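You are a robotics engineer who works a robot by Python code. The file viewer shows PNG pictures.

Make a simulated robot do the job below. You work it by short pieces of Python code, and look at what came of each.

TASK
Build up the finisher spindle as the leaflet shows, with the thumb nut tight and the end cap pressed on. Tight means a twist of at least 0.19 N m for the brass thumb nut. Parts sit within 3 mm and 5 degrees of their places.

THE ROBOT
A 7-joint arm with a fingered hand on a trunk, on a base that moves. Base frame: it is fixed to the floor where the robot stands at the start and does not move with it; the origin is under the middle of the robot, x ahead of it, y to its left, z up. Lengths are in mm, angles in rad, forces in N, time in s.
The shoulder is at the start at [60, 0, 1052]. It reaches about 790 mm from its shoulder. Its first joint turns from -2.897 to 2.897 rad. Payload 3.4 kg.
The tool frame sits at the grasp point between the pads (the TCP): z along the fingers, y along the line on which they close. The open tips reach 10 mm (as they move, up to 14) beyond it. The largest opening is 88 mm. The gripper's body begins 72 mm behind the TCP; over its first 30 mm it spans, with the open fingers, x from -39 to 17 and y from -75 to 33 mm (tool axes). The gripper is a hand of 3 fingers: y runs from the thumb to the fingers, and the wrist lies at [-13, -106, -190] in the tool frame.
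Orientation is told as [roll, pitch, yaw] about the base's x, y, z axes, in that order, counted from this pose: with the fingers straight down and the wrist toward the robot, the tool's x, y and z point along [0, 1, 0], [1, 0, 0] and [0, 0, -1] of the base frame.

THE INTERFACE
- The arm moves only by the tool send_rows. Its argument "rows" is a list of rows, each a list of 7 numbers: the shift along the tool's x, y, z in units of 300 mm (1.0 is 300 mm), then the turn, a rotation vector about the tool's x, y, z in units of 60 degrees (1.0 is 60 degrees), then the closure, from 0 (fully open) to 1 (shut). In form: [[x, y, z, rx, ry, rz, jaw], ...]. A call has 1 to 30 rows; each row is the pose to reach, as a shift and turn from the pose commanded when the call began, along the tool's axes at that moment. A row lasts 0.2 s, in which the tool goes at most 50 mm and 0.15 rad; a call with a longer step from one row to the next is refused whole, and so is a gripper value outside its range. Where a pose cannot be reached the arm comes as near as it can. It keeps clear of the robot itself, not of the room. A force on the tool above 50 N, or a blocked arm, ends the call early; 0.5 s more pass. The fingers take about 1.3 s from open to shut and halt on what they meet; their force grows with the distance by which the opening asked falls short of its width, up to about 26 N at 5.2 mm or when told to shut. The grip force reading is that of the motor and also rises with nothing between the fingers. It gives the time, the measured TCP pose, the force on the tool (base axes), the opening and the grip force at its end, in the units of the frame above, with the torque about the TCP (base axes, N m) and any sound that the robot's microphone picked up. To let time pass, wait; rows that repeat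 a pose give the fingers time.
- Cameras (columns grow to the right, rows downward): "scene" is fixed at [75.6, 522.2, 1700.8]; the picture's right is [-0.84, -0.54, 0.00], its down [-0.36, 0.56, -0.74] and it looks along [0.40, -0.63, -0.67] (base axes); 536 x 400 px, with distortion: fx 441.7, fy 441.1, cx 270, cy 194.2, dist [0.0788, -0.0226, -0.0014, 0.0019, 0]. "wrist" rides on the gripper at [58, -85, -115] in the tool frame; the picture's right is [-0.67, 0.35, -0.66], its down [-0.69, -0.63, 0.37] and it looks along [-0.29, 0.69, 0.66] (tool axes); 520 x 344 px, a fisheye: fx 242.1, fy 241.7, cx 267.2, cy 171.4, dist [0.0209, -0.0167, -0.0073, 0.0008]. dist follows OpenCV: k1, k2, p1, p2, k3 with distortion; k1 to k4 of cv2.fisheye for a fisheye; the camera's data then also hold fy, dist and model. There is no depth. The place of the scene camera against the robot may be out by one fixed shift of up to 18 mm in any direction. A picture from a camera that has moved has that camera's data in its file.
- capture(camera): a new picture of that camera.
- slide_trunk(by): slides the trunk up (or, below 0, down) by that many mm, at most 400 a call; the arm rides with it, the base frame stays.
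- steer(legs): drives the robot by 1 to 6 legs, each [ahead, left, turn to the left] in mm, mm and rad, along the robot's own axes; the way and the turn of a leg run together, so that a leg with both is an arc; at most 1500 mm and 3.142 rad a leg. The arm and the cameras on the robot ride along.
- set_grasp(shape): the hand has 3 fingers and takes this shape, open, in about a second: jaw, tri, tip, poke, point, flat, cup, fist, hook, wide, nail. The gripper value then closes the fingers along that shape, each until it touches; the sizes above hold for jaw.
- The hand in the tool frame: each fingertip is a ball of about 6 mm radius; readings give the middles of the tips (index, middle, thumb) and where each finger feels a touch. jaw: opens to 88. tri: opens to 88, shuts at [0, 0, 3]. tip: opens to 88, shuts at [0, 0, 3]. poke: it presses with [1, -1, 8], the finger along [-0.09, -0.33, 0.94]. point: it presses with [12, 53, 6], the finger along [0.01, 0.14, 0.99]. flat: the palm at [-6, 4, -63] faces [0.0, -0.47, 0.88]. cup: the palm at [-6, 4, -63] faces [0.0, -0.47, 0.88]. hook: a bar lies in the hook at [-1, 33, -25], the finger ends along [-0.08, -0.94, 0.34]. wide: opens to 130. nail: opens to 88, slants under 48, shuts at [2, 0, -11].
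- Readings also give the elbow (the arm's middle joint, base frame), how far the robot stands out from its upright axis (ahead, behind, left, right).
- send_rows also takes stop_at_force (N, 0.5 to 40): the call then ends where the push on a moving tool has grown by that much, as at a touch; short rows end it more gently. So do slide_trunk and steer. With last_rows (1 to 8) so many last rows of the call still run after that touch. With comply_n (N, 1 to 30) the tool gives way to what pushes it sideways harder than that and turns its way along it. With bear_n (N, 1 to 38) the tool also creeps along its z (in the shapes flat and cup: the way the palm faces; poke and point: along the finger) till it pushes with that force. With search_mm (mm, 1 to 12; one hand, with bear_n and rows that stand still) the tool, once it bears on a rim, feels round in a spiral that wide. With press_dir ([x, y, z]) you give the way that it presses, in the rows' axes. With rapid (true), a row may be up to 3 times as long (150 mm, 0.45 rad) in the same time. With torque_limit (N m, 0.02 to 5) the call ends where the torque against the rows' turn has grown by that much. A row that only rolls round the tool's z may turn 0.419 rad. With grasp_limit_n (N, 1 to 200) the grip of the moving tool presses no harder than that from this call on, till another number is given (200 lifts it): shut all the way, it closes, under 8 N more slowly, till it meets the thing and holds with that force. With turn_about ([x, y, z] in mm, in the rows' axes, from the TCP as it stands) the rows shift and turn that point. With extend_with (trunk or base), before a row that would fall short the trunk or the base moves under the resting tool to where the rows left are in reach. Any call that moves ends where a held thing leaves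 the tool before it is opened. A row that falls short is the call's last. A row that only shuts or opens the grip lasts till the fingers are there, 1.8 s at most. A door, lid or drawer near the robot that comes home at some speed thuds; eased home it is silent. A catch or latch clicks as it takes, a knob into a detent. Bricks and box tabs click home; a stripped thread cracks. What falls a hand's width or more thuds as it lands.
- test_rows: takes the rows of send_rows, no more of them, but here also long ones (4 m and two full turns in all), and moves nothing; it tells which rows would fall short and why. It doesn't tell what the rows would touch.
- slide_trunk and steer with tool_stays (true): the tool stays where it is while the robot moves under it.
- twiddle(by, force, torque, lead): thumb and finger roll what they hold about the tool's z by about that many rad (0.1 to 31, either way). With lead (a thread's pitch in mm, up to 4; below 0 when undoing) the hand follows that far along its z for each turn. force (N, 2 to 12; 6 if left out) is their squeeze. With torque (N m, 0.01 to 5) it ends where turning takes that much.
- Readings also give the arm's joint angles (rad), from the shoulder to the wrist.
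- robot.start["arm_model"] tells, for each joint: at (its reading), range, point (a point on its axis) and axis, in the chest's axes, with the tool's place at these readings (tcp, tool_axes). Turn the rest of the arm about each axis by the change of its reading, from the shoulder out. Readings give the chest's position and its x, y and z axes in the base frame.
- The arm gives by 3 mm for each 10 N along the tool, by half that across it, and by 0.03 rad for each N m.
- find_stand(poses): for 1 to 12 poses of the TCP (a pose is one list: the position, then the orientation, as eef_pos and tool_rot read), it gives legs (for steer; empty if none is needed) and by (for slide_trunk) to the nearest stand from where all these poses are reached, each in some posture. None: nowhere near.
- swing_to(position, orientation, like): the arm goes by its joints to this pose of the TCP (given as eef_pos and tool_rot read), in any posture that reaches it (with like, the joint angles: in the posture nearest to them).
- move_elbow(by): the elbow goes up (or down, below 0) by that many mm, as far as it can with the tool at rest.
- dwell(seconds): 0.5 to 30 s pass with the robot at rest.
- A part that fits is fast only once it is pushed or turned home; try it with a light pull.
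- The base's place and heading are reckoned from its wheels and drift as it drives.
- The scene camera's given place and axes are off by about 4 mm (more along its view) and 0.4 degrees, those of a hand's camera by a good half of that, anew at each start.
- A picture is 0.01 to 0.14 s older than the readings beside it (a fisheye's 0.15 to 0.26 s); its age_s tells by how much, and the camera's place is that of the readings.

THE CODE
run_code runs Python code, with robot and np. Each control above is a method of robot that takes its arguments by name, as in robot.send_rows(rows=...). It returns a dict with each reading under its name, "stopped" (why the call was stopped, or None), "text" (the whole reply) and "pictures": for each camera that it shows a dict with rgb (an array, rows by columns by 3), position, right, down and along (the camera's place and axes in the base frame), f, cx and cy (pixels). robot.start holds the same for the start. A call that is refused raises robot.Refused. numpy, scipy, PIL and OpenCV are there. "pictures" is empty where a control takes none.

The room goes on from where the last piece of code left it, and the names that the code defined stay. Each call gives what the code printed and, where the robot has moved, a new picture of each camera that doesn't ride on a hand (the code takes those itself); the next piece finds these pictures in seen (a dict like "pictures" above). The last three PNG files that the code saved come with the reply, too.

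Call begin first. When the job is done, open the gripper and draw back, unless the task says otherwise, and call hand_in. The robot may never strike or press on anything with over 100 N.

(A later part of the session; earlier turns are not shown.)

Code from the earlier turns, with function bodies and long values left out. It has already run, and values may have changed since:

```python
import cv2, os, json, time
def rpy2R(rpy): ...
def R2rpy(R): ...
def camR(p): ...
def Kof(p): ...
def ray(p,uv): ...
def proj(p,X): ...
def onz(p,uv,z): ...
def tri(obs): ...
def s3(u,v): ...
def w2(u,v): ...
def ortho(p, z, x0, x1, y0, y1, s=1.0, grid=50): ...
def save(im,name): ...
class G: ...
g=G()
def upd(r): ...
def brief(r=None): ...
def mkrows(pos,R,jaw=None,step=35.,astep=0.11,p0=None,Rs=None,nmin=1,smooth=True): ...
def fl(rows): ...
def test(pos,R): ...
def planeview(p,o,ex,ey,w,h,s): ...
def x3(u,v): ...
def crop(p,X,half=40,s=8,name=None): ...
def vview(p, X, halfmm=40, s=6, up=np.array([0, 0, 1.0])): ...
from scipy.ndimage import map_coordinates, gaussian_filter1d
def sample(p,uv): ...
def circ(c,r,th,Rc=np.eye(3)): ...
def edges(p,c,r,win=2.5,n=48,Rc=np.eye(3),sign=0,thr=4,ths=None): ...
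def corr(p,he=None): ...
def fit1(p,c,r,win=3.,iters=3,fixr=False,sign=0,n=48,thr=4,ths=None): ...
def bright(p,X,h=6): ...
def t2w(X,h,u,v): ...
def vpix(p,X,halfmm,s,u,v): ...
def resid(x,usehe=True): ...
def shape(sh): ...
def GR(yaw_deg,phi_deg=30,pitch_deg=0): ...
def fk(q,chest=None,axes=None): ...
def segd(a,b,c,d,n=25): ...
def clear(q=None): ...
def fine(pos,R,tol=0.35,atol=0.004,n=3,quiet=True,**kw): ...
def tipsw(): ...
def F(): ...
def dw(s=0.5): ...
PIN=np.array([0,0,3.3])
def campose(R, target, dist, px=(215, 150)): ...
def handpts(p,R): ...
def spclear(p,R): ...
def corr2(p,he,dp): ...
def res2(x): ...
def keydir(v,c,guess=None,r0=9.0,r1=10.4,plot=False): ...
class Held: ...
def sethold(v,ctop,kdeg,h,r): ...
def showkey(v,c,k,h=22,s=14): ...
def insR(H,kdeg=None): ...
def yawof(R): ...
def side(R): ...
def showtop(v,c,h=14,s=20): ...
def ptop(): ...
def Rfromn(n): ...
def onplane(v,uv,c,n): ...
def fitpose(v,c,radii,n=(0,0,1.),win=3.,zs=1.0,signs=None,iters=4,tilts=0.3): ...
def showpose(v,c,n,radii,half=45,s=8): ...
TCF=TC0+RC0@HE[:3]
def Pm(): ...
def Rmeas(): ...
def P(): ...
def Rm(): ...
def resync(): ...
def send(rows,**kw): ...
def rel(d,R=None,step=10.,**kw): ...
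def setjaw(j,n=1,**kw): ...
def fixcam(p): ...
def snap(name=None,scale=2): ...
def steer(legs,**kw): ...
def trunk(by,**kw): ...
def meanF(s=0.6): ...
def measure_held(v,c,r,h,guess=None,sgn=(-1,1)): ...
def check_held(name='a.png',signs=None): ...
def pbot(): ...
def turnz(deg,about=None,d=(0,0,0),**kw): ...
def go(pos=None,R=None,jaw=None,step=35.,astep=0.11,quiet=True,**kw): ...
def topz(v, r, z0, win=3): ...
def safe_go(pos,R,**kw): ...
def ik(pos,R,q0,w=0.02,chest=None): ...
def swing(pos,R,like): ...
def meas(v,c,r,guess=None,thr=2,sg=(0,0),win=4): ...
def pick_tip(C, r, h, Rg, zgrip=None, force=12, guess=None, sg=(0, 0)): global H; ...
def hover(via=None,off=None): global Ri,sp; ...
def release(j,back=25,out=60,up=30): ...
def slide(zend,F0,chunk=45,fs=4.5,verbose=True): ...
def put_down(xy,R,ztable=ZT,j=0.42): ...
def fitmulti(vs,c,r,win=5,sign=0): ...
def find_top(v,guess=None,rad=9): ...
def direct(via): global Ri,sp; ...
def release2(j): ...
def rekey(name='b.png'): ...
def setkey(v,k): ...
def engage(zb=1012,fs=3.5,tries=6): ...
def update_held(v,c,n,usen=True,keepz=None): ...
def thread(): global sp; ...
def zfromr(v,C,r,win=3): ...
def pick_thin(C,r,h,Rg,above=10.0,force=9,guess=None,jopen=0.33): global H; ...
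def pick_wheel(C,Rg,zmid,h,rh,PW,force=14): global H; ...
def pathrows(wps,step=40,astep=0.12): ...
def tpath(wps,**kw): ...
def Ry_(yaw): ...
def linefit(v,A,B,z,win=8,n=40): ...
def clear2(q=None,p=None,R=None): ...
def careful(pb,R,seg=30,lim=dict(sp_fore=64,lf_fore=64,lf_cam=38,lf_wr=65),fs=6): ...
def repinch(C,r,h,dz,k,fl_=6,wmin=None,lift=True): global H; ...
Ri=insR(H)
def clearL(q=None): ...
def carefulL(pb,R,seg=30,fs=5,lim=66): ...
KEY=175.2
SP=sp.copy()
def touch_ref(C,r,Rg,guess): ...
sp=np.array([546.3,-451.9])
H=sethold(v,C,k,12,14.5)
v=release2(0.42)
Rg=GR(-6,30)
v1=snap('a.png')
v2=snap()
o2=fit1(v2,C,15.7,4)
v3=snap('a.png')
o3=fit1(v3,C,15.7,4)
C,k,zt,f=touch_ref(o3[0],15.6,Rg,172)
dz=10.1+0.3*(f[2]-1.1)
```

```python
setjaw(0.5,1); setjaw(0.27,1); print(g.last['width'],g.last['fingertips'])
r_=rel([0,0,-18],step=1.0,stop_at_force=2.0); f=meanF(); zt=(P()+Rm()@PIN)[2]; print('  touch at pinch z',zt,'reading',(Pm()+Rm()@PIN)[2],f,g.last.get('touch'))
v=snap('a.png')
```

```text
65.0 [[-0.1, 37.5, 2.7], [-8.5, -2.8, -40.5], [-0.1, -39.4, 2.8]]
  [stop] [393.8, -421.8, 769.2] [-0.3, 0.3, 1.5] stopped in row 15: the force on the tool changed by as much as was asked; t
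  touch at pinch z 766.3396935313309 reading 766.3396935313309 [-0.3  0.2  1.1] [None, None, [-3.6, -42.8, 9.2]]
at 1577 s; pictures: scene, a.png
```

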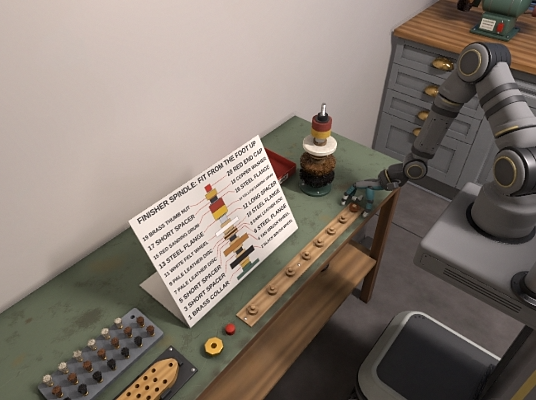

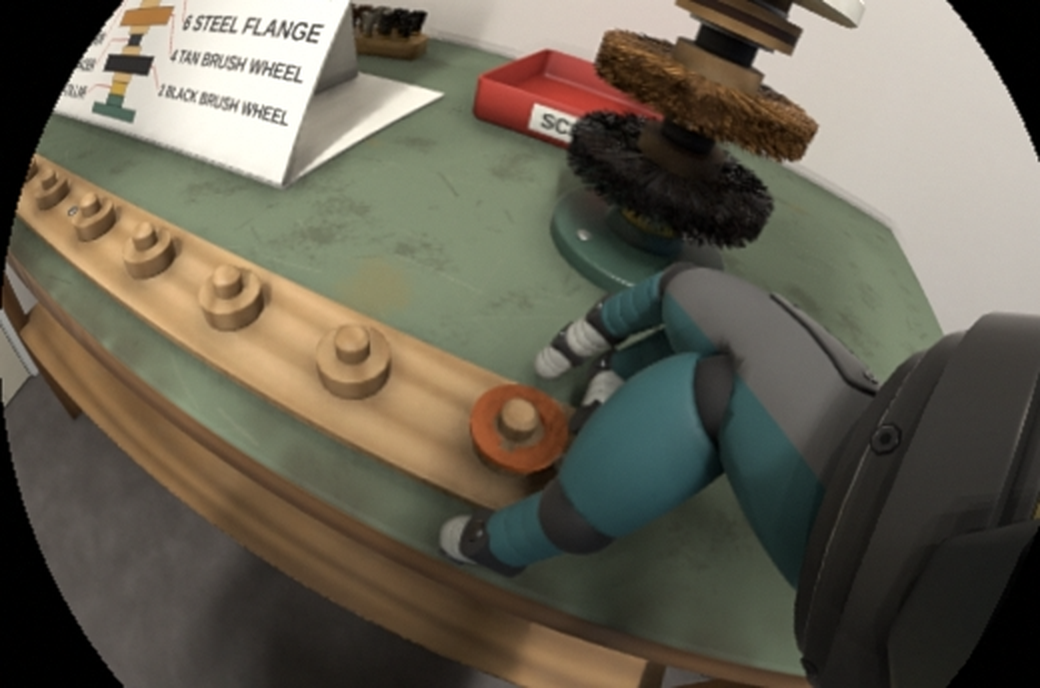

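```python
v,c,n=repinch([393.2,-419.4,776.3],15.6,2,10.1,173,wmin=21.5)
```

```text
r 15.87 off [ 0.16 -1.4  -0.13] reading-est [-0.06  0.31  0.11]
t 1582.5 pos [393.5, -421.4, 779.4] rot [0.522, 0.0, -0.107] F [0.5, 0.3, 0.5] T [-0.03, -0.02, -0.02] w 25.7 gf 6.4 stop None
   [[-0.2, 17.5, 3.1], [-6.7, -3.3, -48.5], [-0.4, -22.1, 3.3]] [[0.6, 13.2, 3.4], None, [-0.5, -17.8, 2.1]]
  gripped [ 392.06 -421.16  776.41] [-0.83 -0.08] 0.61 (np.float64(170.0), np.int64(60), 18)
held top [-0.34 -1.35  3.19] up [ 0.5   0.   -0.87] key [ 0.06 -1.    0.03]
   25.7 6.2 [[0.0, 13.9, 2.8], None, [0.4, -18.6, 1.7]]
shift [-0.23 -0.04  0.34] tilt deg [-0.93 -0.06] was [-0.03 -0.  ] inl 0.74
at 1584 s; pictures: scene, b.png, a.png
```

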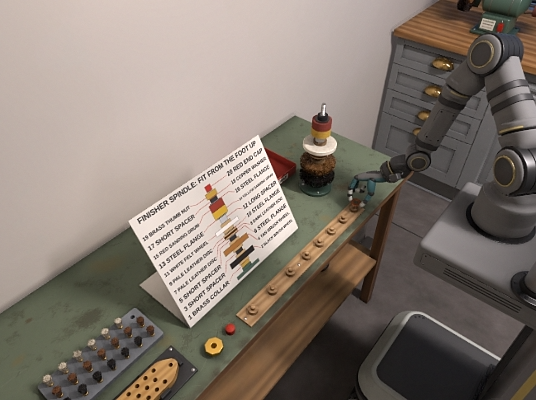

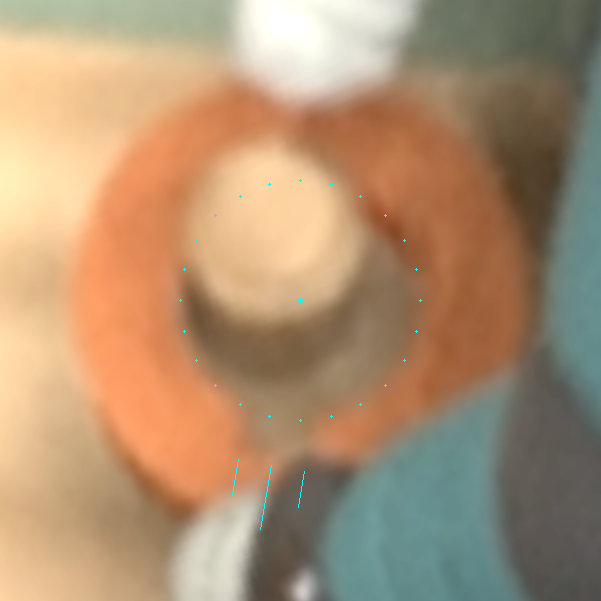

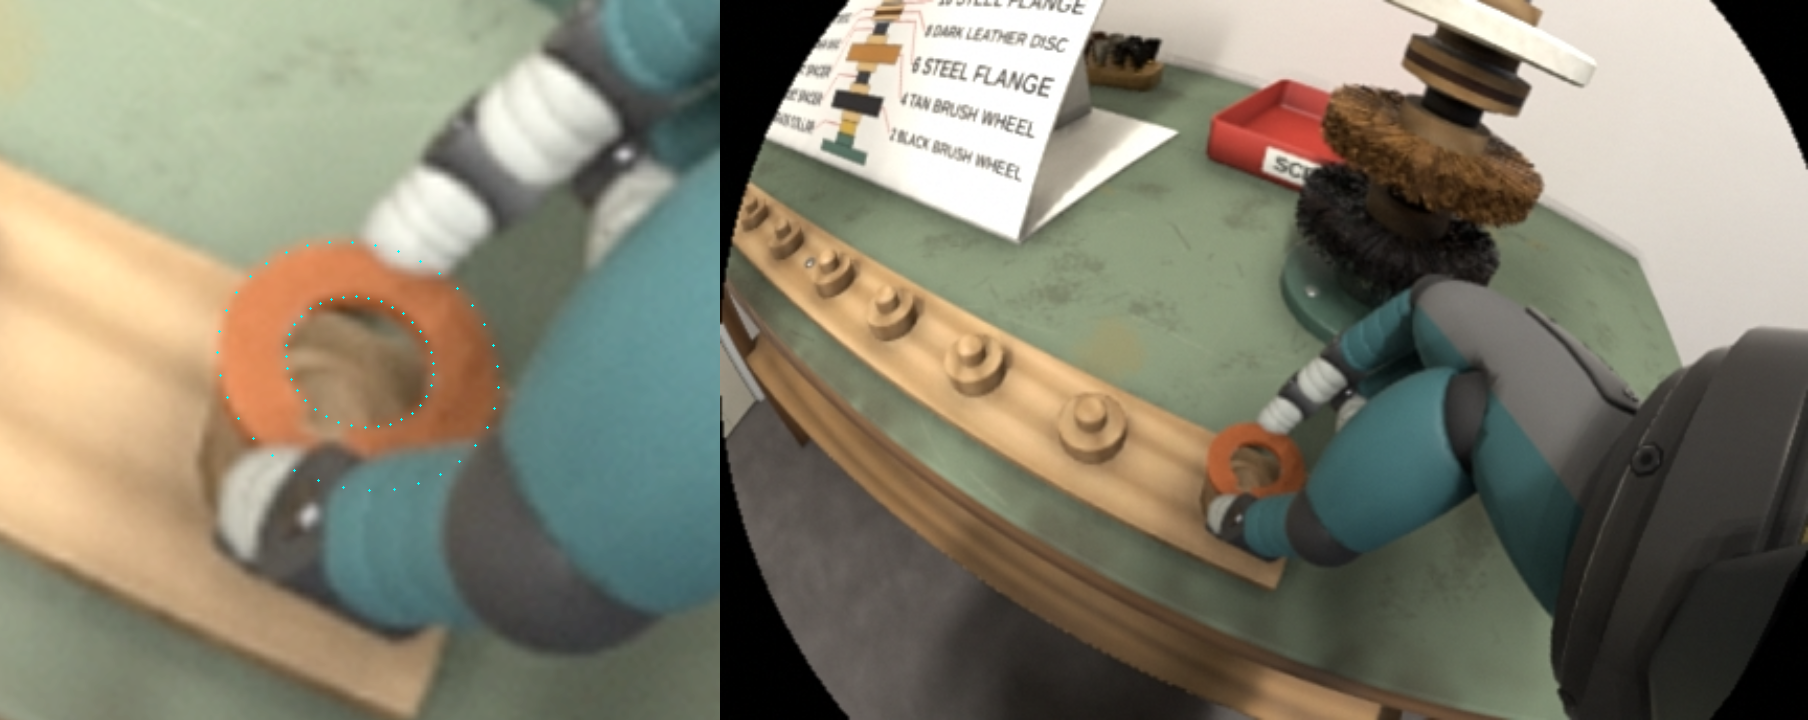

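```python
setkey(v,171.5)
print(tpath([([410,-430,950],Rg),([450,-460,1090],insR(H))]))
safe_go([410,-430,950],Rg,step=25); print(g.last['joint angles'])
safe_go([450,-460,1090],insR(H),step=25)
v,c,n=hover(); update_held(v,c,n,False); print(keydir(v,c,KEY),g.last['width'],g.last.get('touch'))
save(np.hstack([showkey(v,c,KEY),cv2.resize(g.im1,(616,616))]),'b.png')
print(tpath([(np.r_[sp,1070]-Ri@H.top,Ri),(np.r_[sp,1024]-Ri@H.top,Ri)]))
ok=thread()
```

```text
every row is in reach
[0.915, 0.223, 0.606, 2.37, -1.637, -0.478, 1.644]
insert yaw -2.3
shift [ 0.06 -0.31  1.13] tilt deg [ 0.82 -3.35] was [ 0.2  -0.04] inl 0.74
spindle [ 546.1  -451.57 1061.7 ] 0.9 score 2.98
[0.675, 0.459, 0.44, 1.538, -2.496, -0.773, 2.588]
(np.float64(176.0), np.int64(26), 18) 26.1 [[-0.3, 12.8, 3.0], None, [1.2, -16.8, 2.0]]
every row is in reach
on thread: part moved [-0.28 -0.36  0.01] inl 0.65 spindle-part [0.33 0.3 ] 1.0 key [178.0, 26.0, 34.0]
at 1593 s; pictures: scene, b.png, a.png
```

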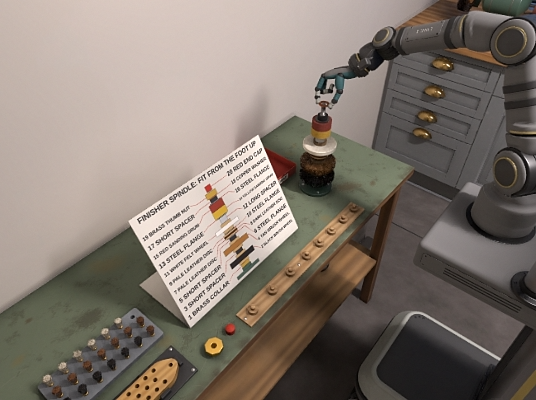

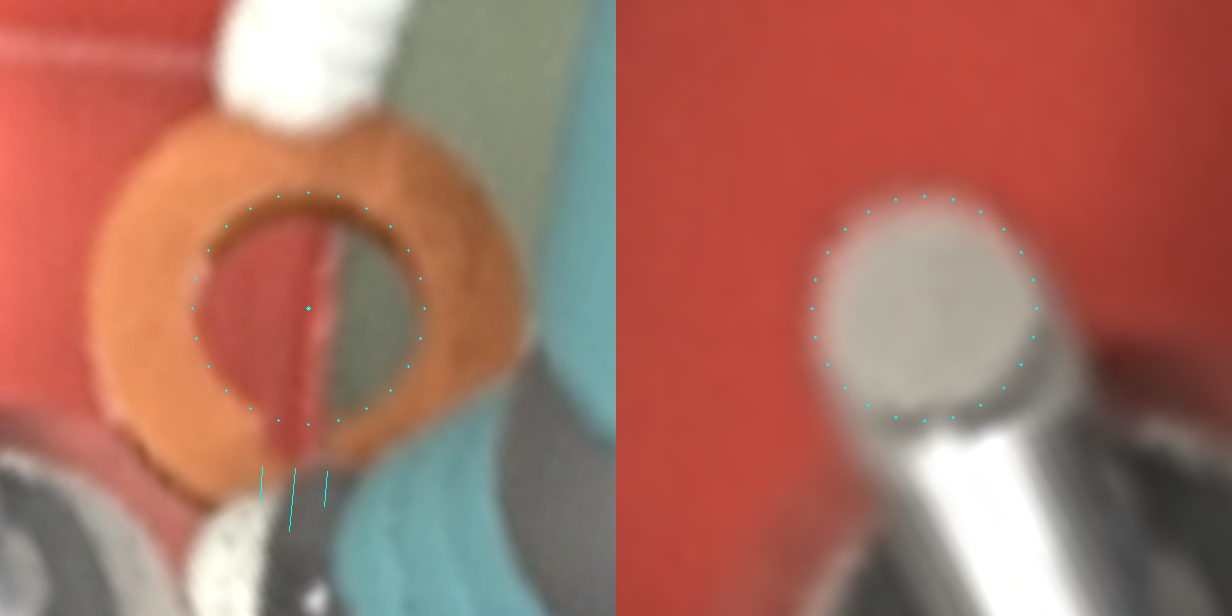

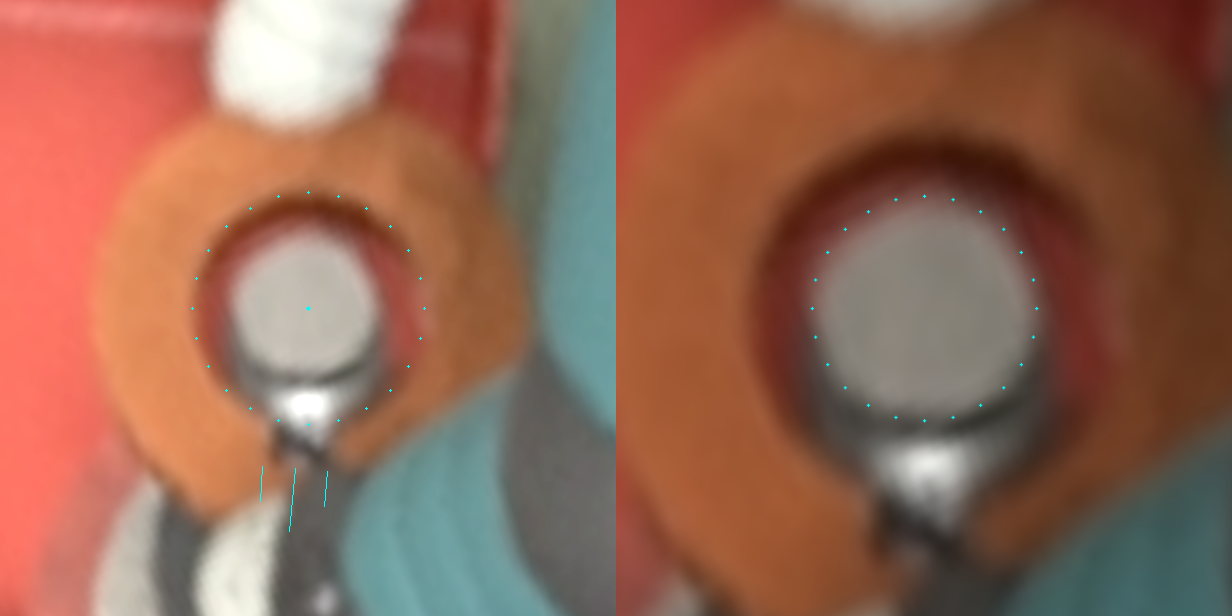

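```python
turnz(-0.8,ptop())
rel([0,0,1034-pbot()[2]],step=4,stop_at_force=3)
r=rel([0,0,1025.3-pbot()[2]],step=0.8,stop_at_force=2.0); f=meanF(1.0); print(f,pbot(),ptop(),g.last['width'],g.last.get('touch'))
v=snap('c.png'); c=ptop(); save(np.hstack([showkey(v,c,KEY),cv2.resize(crop(v,c,60,6),(616,616))]),'b.png')
```

```text
[-0.3  0.3 -0.2] [ 546.21 -451.92 1025.42] [ 546.21 -451.93 1027.42] 26.2 [[0.4, 12.8, 2.8], None, [0.1, -16.9, 2.0]]
at 1599 s; pictures: scene, c.png, b.png
```

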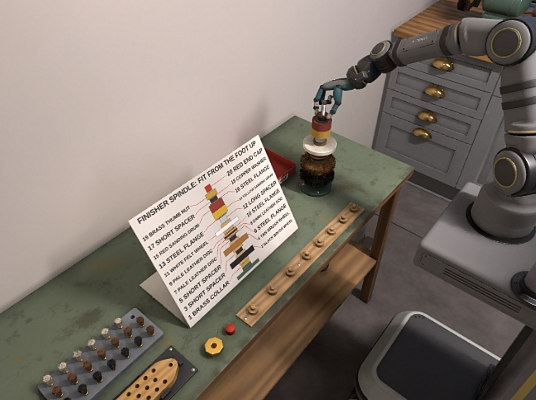

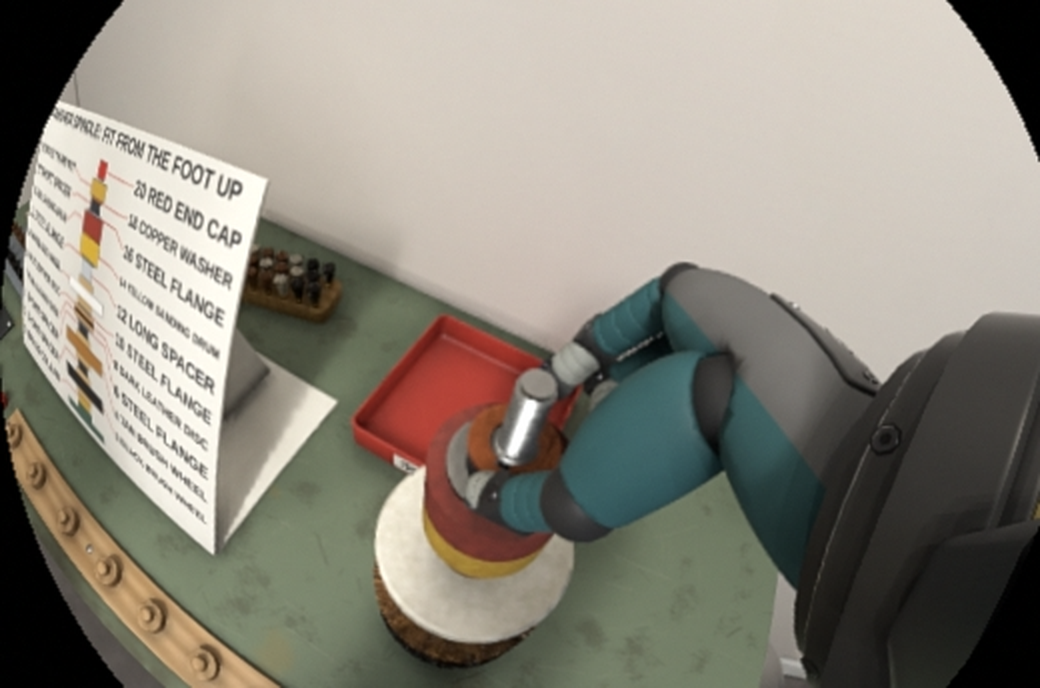

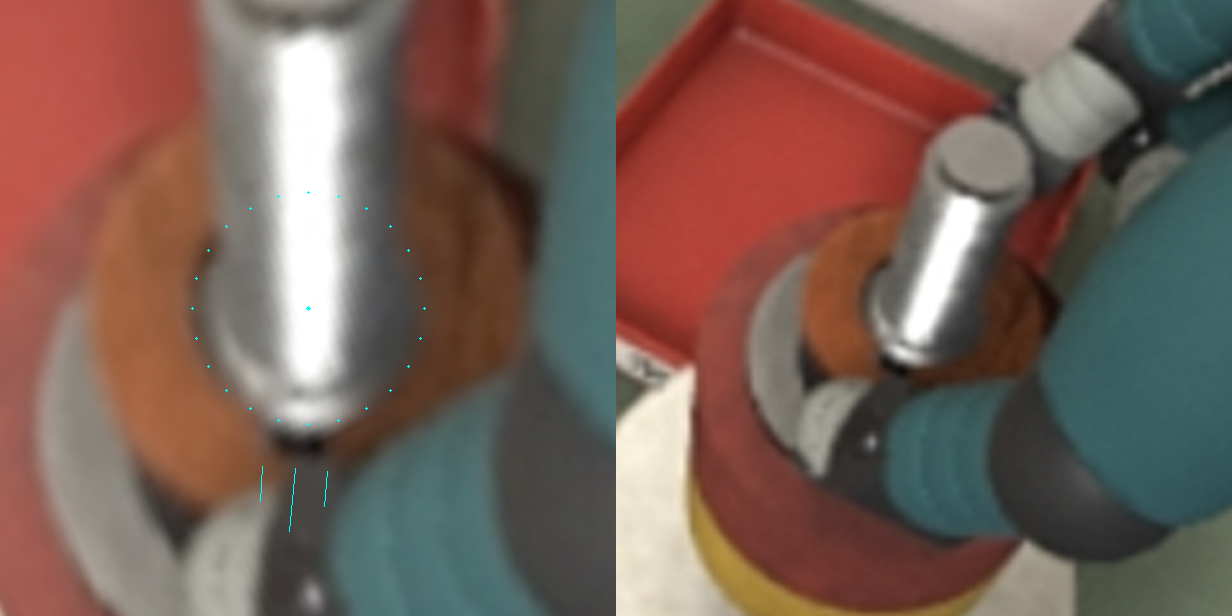

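```python
r=rel([0,0,-2.0],step=0.5,stop_at_force=1.5); f=meanF(1.0); print(f,pbot(),g.last['width'],g.last.get('touch'))
setjaw(0.6,1); v=release2(0.42); dw(); save(crop(v,np.r_[SP,1028],50,7),'b.png')
print(P(),g.last['joint angles'])
safe_go([440,-490,945],GR(-10,30)); dw(); v=snap(); save(crop(v,np.r_[SP,1025],50,8),'a.png')
```

```text
[stop] [548.6, -452.0, 1029.0] [-0.2, 0.6, 0.9] stopped in row 4: the force on the tool changed by as much as was asked; th
[-0.3  1.3  1.2] [ 546.46 -451.82 1024.07] 22.4 [[-0.1, 11.3, 3.5], None, [-0.3, -16.3, 1.8]]
open 53.3 None
[ 425.11 -492.39 1053.43] [0.874, 0.082, 0.389, 2.087, -2.142, -0.831, 2.161]
at 1611 s; pictures: scene, c.png, b.png, a.png
```

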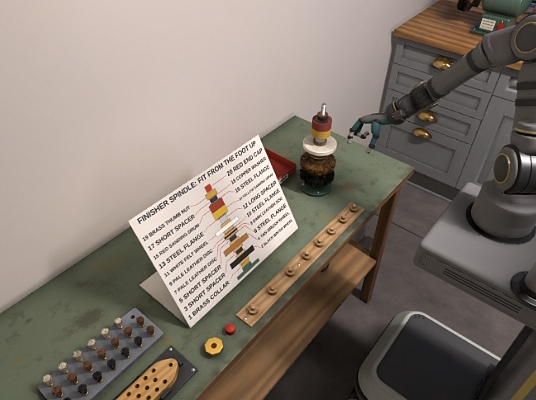

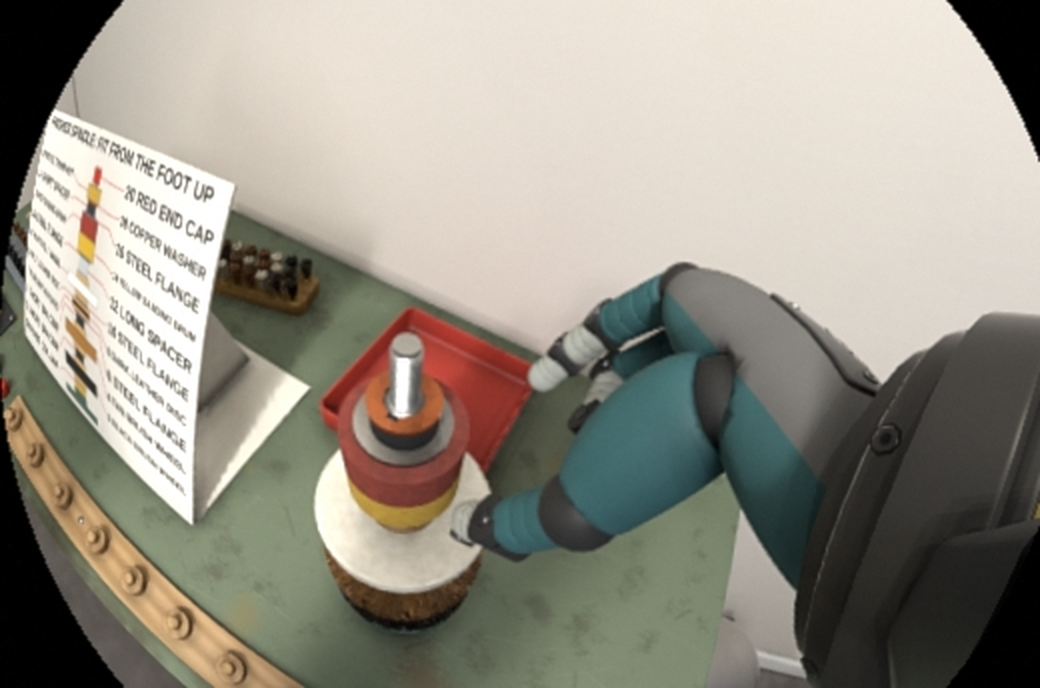

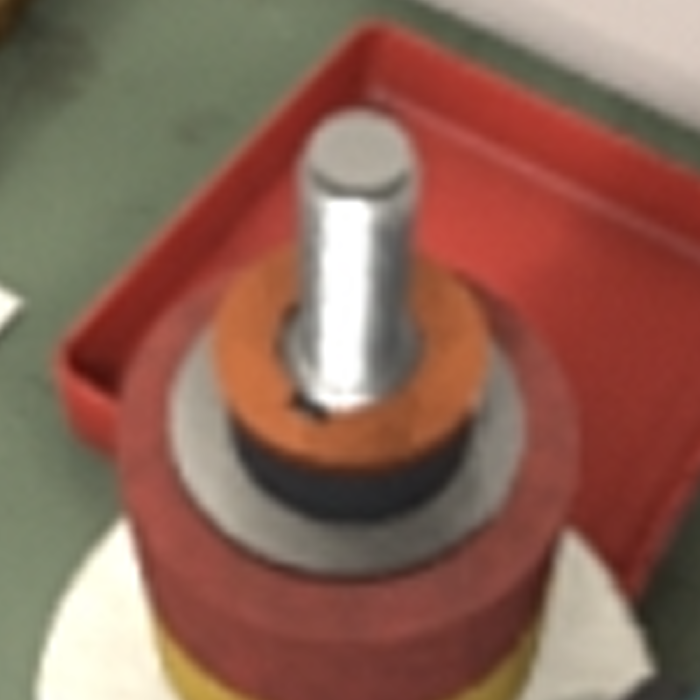

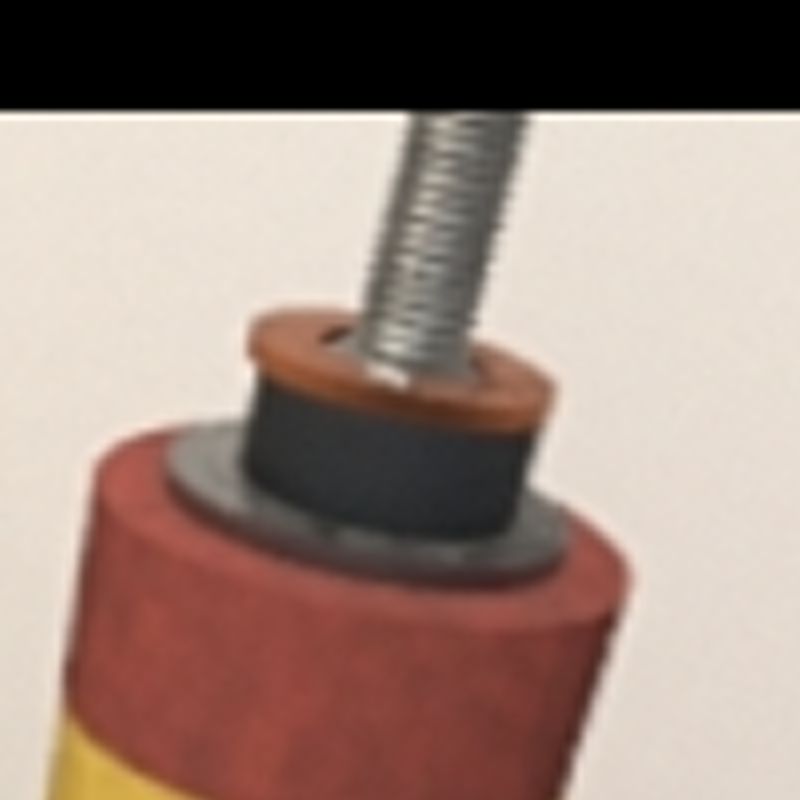

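```python
Rv=GR(-20,45)
# camera about 90 mm from the thread, a little above it
cam_t=np.array([455,-470,1085.]); pT=cam_t-Rv@TCF; print(pT,test(pT,Rv))
ax=np.r_[SP]; print('tips to axis',[np.linalg.norm((pT+Rv@np.array(t))[:2]-ax).round() for t in ([0,38,3],[0,60,-40],[0,-38,3])])
```

```text
[ 549.86 -463.13  958.73] every row is in reach
fingertips at the last pose, as now bent (base frame): [[581.0, -473.0, 955.0], [536.0, -494.0, 981.0], [520.0, -452.0, 955.0]]
tips to axis [np.float64(46.0), np.float64(77.0), np.float64(31.0)]
at 1611 s; pictures: scene
```

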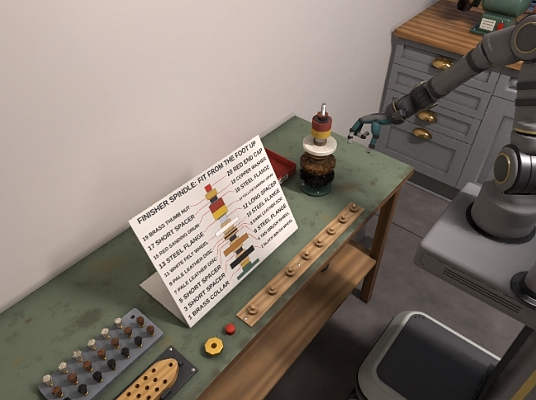

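```python
Rv=GR(-35,20); pT=np.array([490,-520,985.]); print(pT+Rv@TCF,[np.linalg.norm((pT+Rv@np.array(t))[:2]-SP).round() for t in ([0,38,3],[0,60,-40],[0,-38,3],[20,-50,-60],TCF)])
careful(pT,Rv,seg=40,fs=3); dw(); v=snap('a.png')
save(crop(v,np.r_[SP,1045],45,9),'b.png')
d=v['position'][:2]-SP; d/=np.linalg.norm(d); zs=np.arange(1033,1058,0.1)
for ang in (-30,0,30):
    a=np.arctan2(d[1],d[0])+np.radians(ang); X=np.c_[np.tile(SP+6*np.array([np.cos(a),np.sin(a)]),(len(zs),1)),zs]
    I=sample(v,proj(v,X)).mean(1); I=I-gaussian_filter1d(I,15); ps=np.arange(1.0,3.5,0.01)
    sp_=[abs((I*np.hanning(len(I))*np.exp(2j*np.pi*zs/p)).sum()) for p in ps]; print(ang,ps[np.argmax(sp_)].round(2),round(max(sp_)))
```

```text
[ 429.29 -455.39 1115.88] [np.float64(93.0), np.float64(115.0), np.float64(98.0), np.float64(106.0), np.float64(117.0)]
[ 490. -520.  985.] {'sp_fore': 220, 'sp_wr': 131, 'sp_cam': 126, 'lf_fore': 394, 'lf_wr': 322, 'lf_cam': 288} [ 123. -444. 1343.]
-30 1.69 84
0 1.71 169
30 3.06 309
at 1618 s; pictures: scene, a.png, b.png
```

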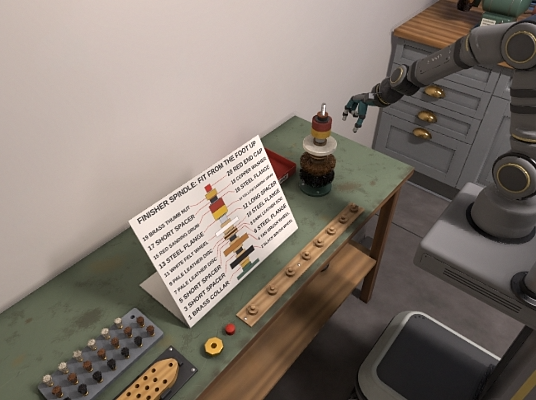

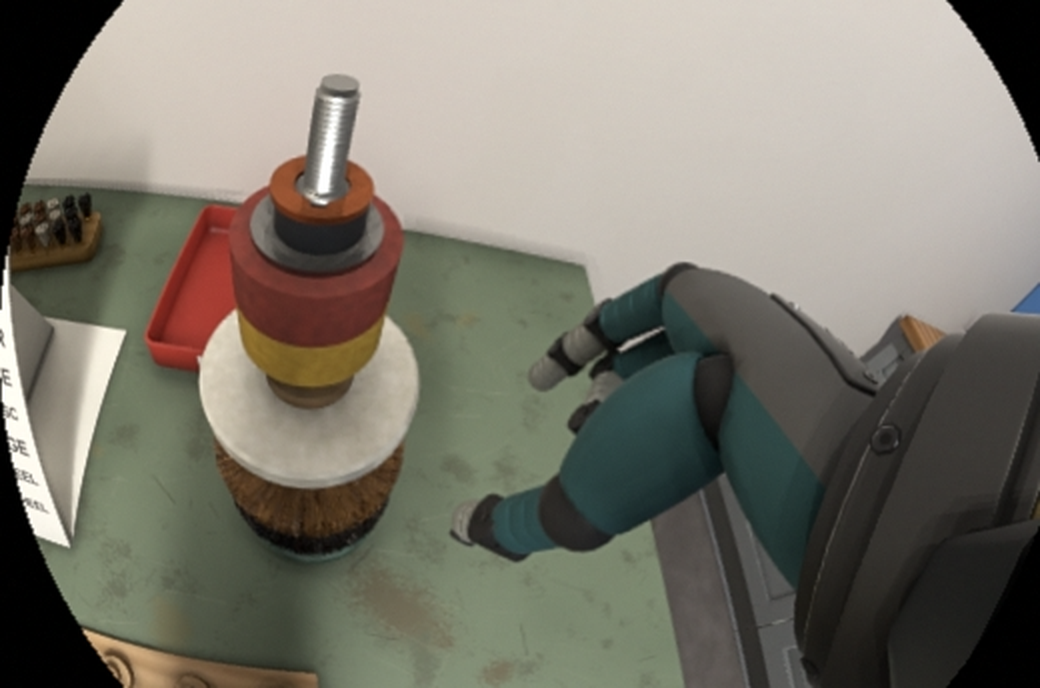

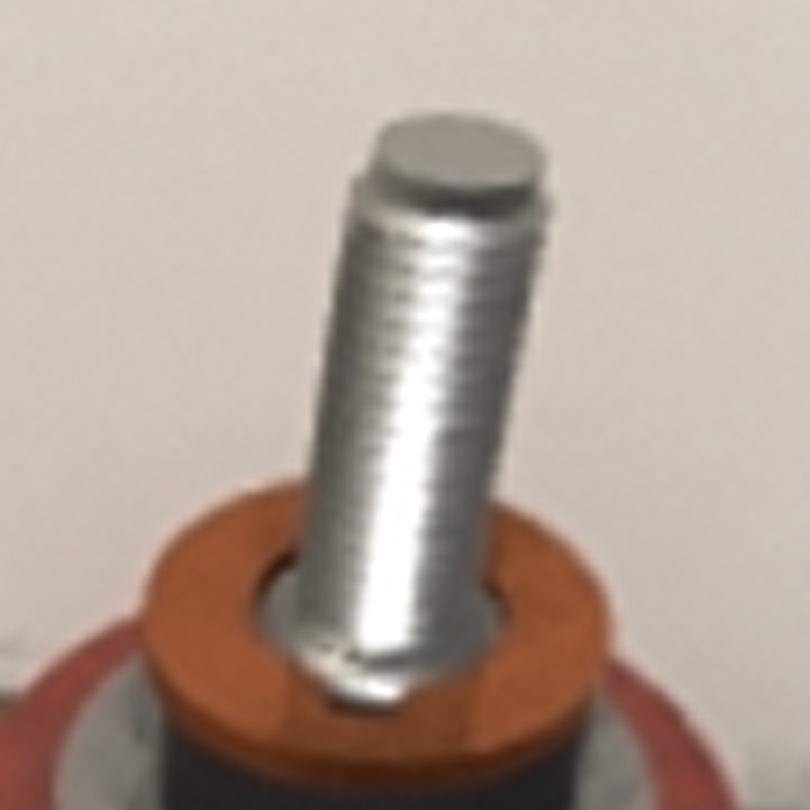

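```python
safe_go([440,-480,1120],GR(-20,10)); print(g.last['joint angles'])
steer([[0,250,0]]); dw(); print(P())
Rg=GR(0,0)
print(tpath([([430,-50,1000],GR(0,5)),([420,80,850],GR(0,10))]))
safe_go([430,-50,1000],GR(0,5)); print(g.last['joint angles'])
safe_go([410,70,850],GR(0,10)); dw(); print(g.last['joint angles']); v1=snap('a.png')
save(ortho(v1,777.5,390,510,70,210,6,20),'b.png')
```

```text
[-1.658, 0.429, -2.061, 2.016, -2.349, -0.785, 2.745]
base [-5.5, -155.3, -0.07] None
[ 458.1 -223.2 1121. ]
every row is in reach
[-1.915, 0.513, -1.717, 2.297, -2.021, -0.45, 2.531]
[-1.627, 0.867, -0.977, 2.22, -0.829, -0.333, 1.923]
at 1627 s; pictures: scene, a.png, b.png
```

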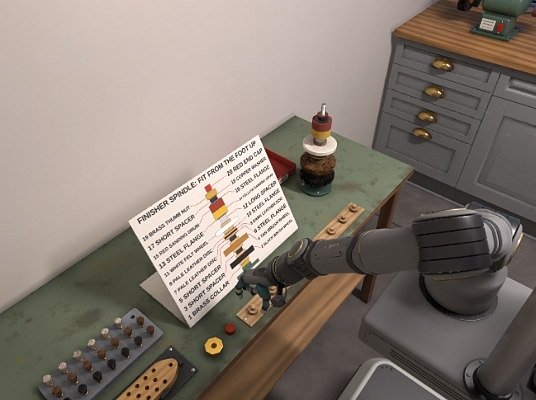

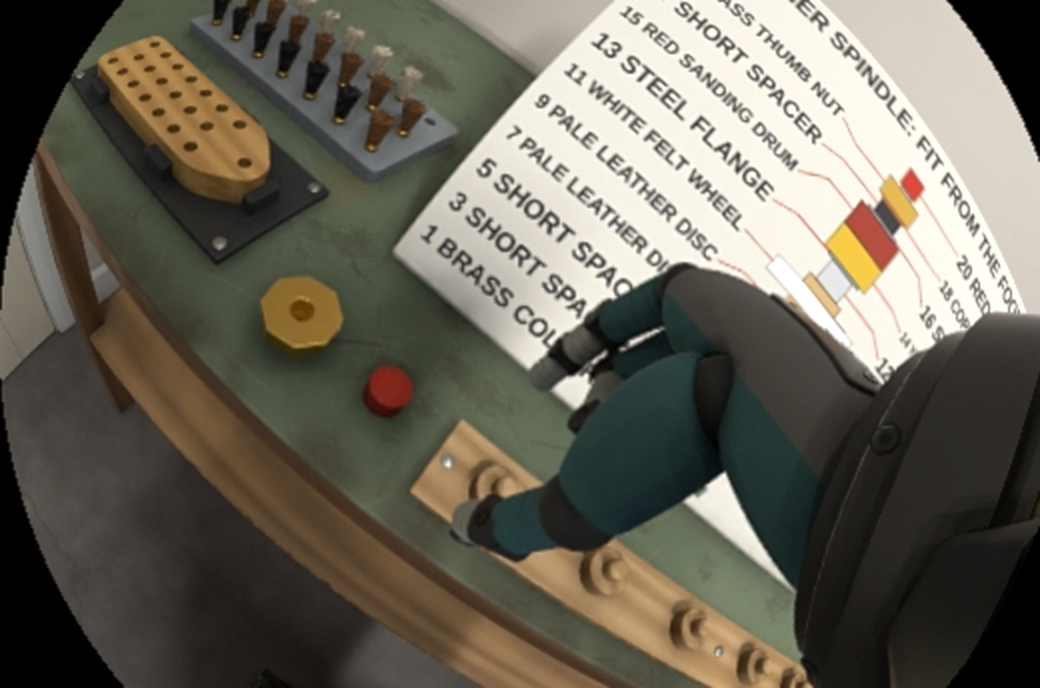

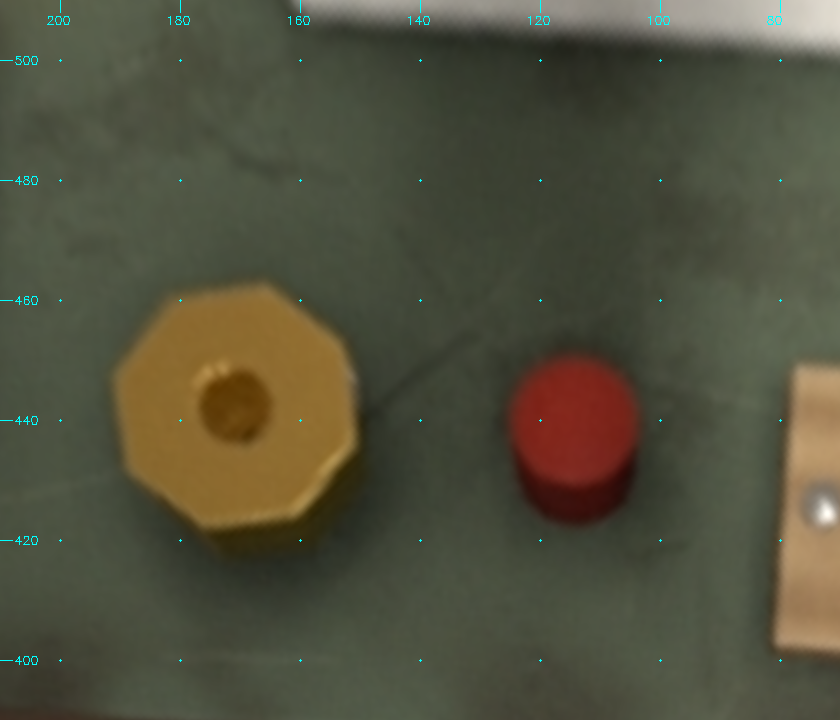

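```python
safe_go([425,120,820],GR(7,10)); dw(); print(g.last['joint angles'],g.last['elbow']); v2=snap('a.png')
for z in (773.5,775.5,777.5,779.5):
    a=fit1(v1,np.array([440,114,z]),10.5,3); b=fit1(v2,np.array([440,114,z]),10.5,3)
    a2=fit1(v1,np.array([442,171,z]),20.3,3); b2=fit1(v2,np.array([442,171,z]),20.3,3)
    print(z,'cap',a[0][:2],round(a[1],1),b[0][:2],round(b[1],1),'nut',a2[0][:2],round(a2[1],1),b2[0][:2],round(b2[1],1))
save(ortho(v2,777.5,390,510,70,210,6,20),'b.png')
save(np.hstack([crop(v2,[442,171,770],45,7),crop(v2,[440,114,770],45,7)]),'c.png')
```

```text
[-1.543, 0.998, -0.871, 2.023, -0.841, -0.354, 1.923] [99.1, 69.9, 1215.1]
773.5 cap [442.14 114.44] 10.9 [442.52 114.42] 10.8 nut [444.62 171.77] 20.4 [445.43 171.51] 20.5
775.5 cap [440.97 114.4 ] 10.7 [441.24 114.82] 10.7 nut [443.42 171.16] 20.2 [444.12 171.24] 20.2
777.5 cap [439.8  114.36] 10.6 [439.98 115.22] 10.6 nut [442.24 170.55] 20.0 [442.79 170.98] 20.0
779.5 cap [438.63 114.32] 10.5 [438.71 115.63] 10.4 nut [441.04 169.94] 19.8 [441.5  170.74] 19.8
at 1629 s; pictures: scene, a.png, b.png, c.png
```

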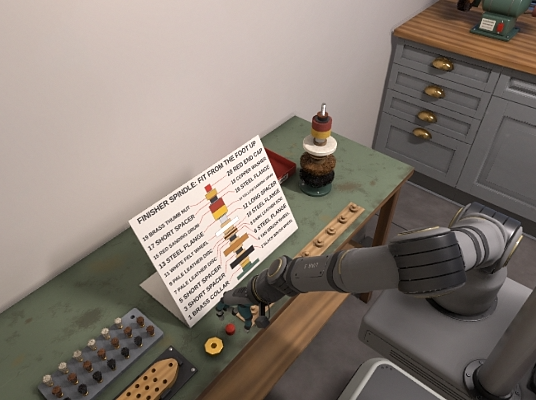

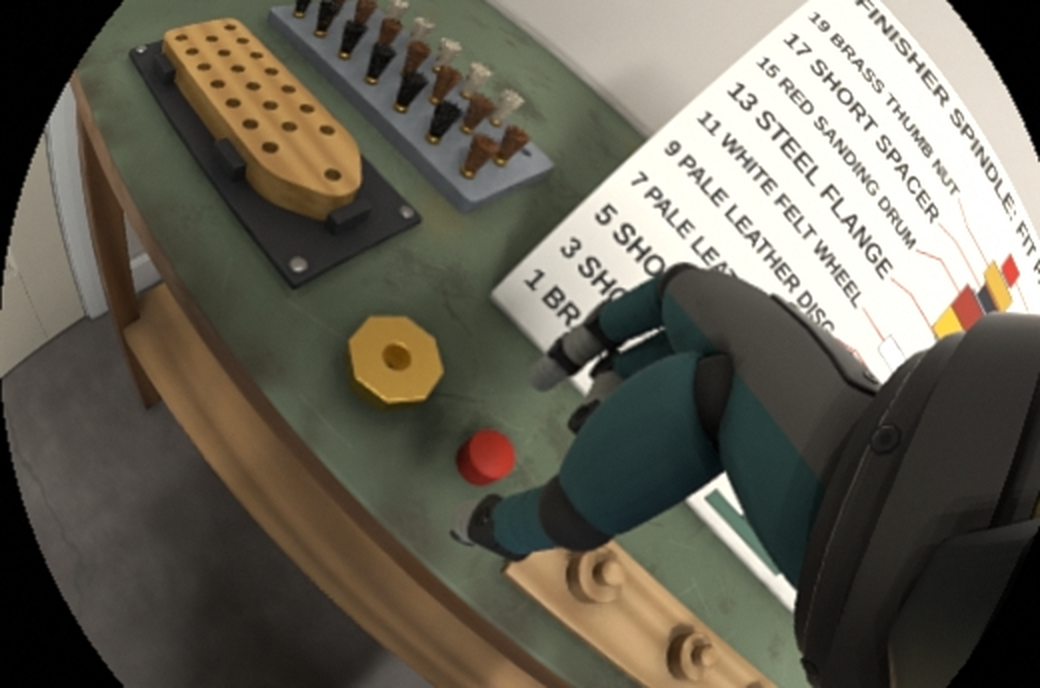

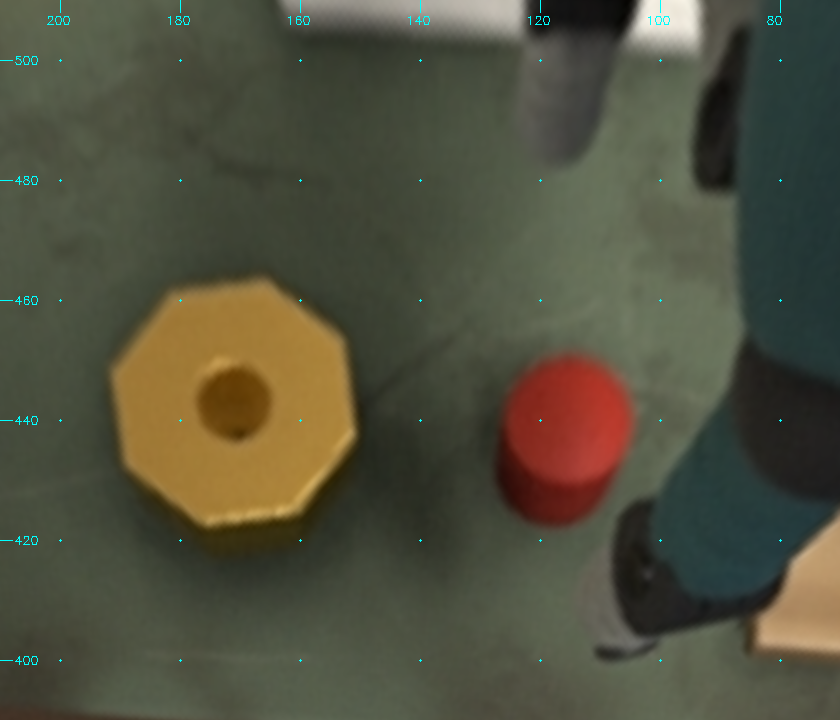

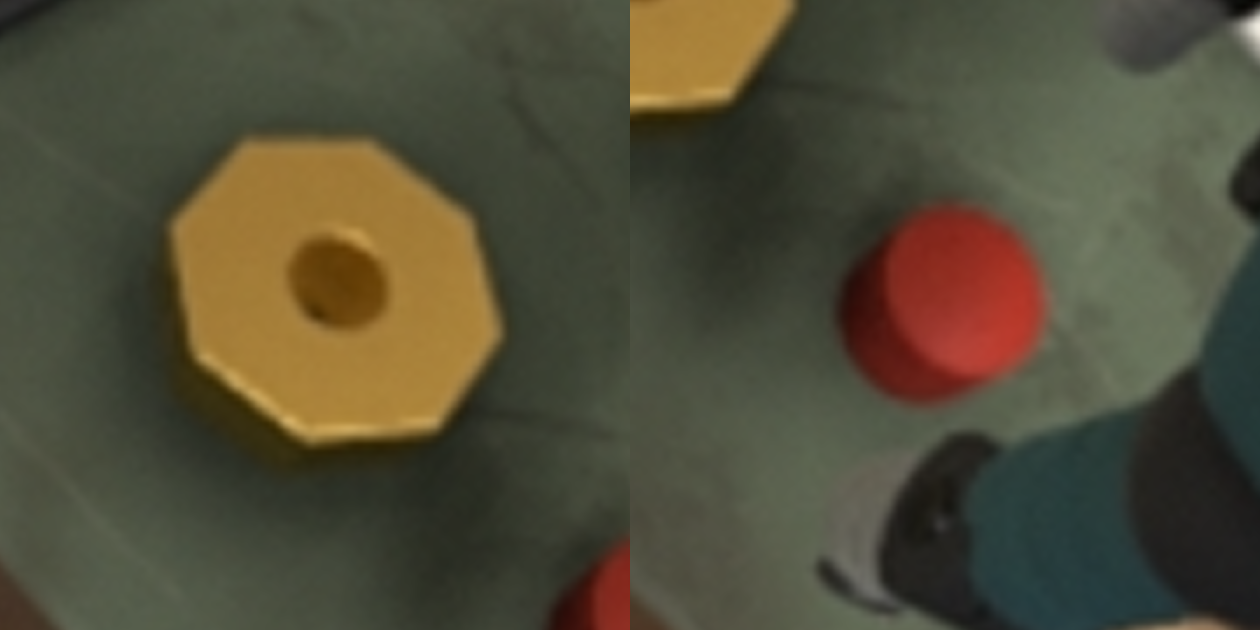

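```python
safe_go([420,0,1000],GR(0,5)); pT=np.array([450,-150,1150.]); RT=GR(0,10); safe_go(pT,RT); q0=np.array(g.last['joint angles']); print(q0)
q1,e=ik(pT,RT,[0,0,0,2.0,0.2,0.9,0]); print(q1,e)
for u in np.linspace(0,1,7):
    pts,Rr=fk(q0+(q1-q0)*u); print('  ',pts[3].round(),pts[5].round(),pts[-1].round())
```

```text
[-1.83  0.43 -2.15  1.95 -2.27 -0.96  2.53]
[ 0.04 -0.2  -0.02  1.96  0.31  0.76 -0.22] 0.0028787299712249212
   [  63.  -65. 1344.] [ 345. -197. 1336.] [ 452. -151. 1151.]
   [  94.  -88. 1349.] [ 375. -212. 1290.] [ 529. -158. 1146.]
   [ 108. -118. 1353.] [ 388. -223. 1261.] [ 574. -200. 1151.]
   [ 105. -146. 1356.] [ 389. -229. 1255.] [ 577. -251. 1147.]
   [  88. -165. 1359.] [ 381. -228. 1271.] [ 545. -268. 1134.]
   [  62. -170. 1362.] [ 365. -218. 1301.] [ 500. -230. 1131.]
   [  35. -158. 1361.] [ 344. -195. 1335.] [ 450. -150. 1150.]
at 1632 s; pictures: scene
```

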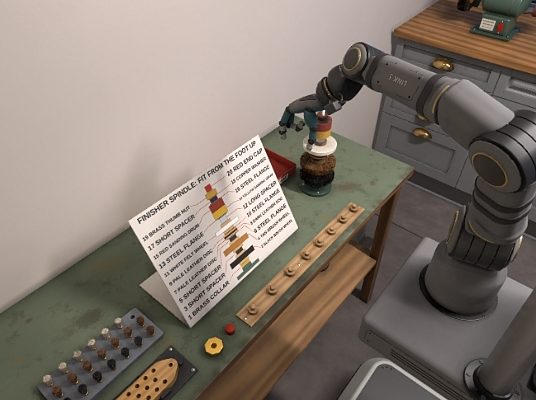

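```python
pT=np.array([450,-150,1185.]); safe_go(pT,RT); q1,e=ik(pT,RT,[0,0,0,2.0,0.2,0.9,0]); swing(pT,RT,q1)
Rv=GR(60,0); pv=np.array([410,70,815.])
print(pv+Rv@TCF, tpath([([420,0,1000],GR(30,5)),(pv,Rv)]))
safe_go([420,0,1000],GR(30,5)); print(g.last['joint angles'])
safe_go(pv,Rv); dw(); print(g.last['joint angles']); v3=snap('a.png')
for z in (771.5,773.5,775.5,777.5,779.5):
    a=fit1(v3,np.array([441,114,z]),10.5,3); b=fit1(v2,np.array([441,114,z]),10.5,3)
    a2=fit1(v3,np.array([443,171,z]),20.3,3); b2=fit1(v2,np.array([443,171,z]),20.3,3)
    print(z,'cap',a[0][:2],round(a[1],1),b[0][:2],round(b[1],1),'nut',a2[0][:2],round(a2[1],1),b2[0][:2],round(b2[1],1))
save(np.hstack([crop(v3,[442,171,770],35,9),crop(v3,[440,114,770],35,9)]),'c.png')
```

```text
[0.019, -0.197, -0.03, 1.85, 0.269, 0.869, -0.173] None
[313.1   25.73 931.79] every row is in reach
[-0.258, 0.024, 0.08, 2.231, 0.698, 0.346, -0.819]
[-0.211, 0.707, 0.267, 2.061, 1.946, 0.271, -2.635]
771.5 cap [442.95 114.31] 10.8 [443.77 114.01] 10.9 nut [446.03 174.17] 20.4 [446.73 171.78] 20.7
773.5 cap [441.33 113.21] 10.6 [442.51 114.42] 10.8 nut [444.38 172.44] 20.2 [445.39 171.5 ] 20.5
775.5 cap [439.7  112.11] 10.5 [441.24 114.82] 10.7 nut [442.75 170.58] 19.9 [444.12 171.23] 20.2
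777.5 cap [438.07 111.  ] 10.4 [439.98 115.22] 10.6 nut [441.08 168.82] 19.7 [442.82 170.99] 20.0
779.5 cap [443.39 113.81] 10.9 [438.72 115.63] 10.4 nut [439.51 167.06] 19.6 [441.51 170.73] 19.7
at 1646 s; pictures: scene, a.png, c.png
```

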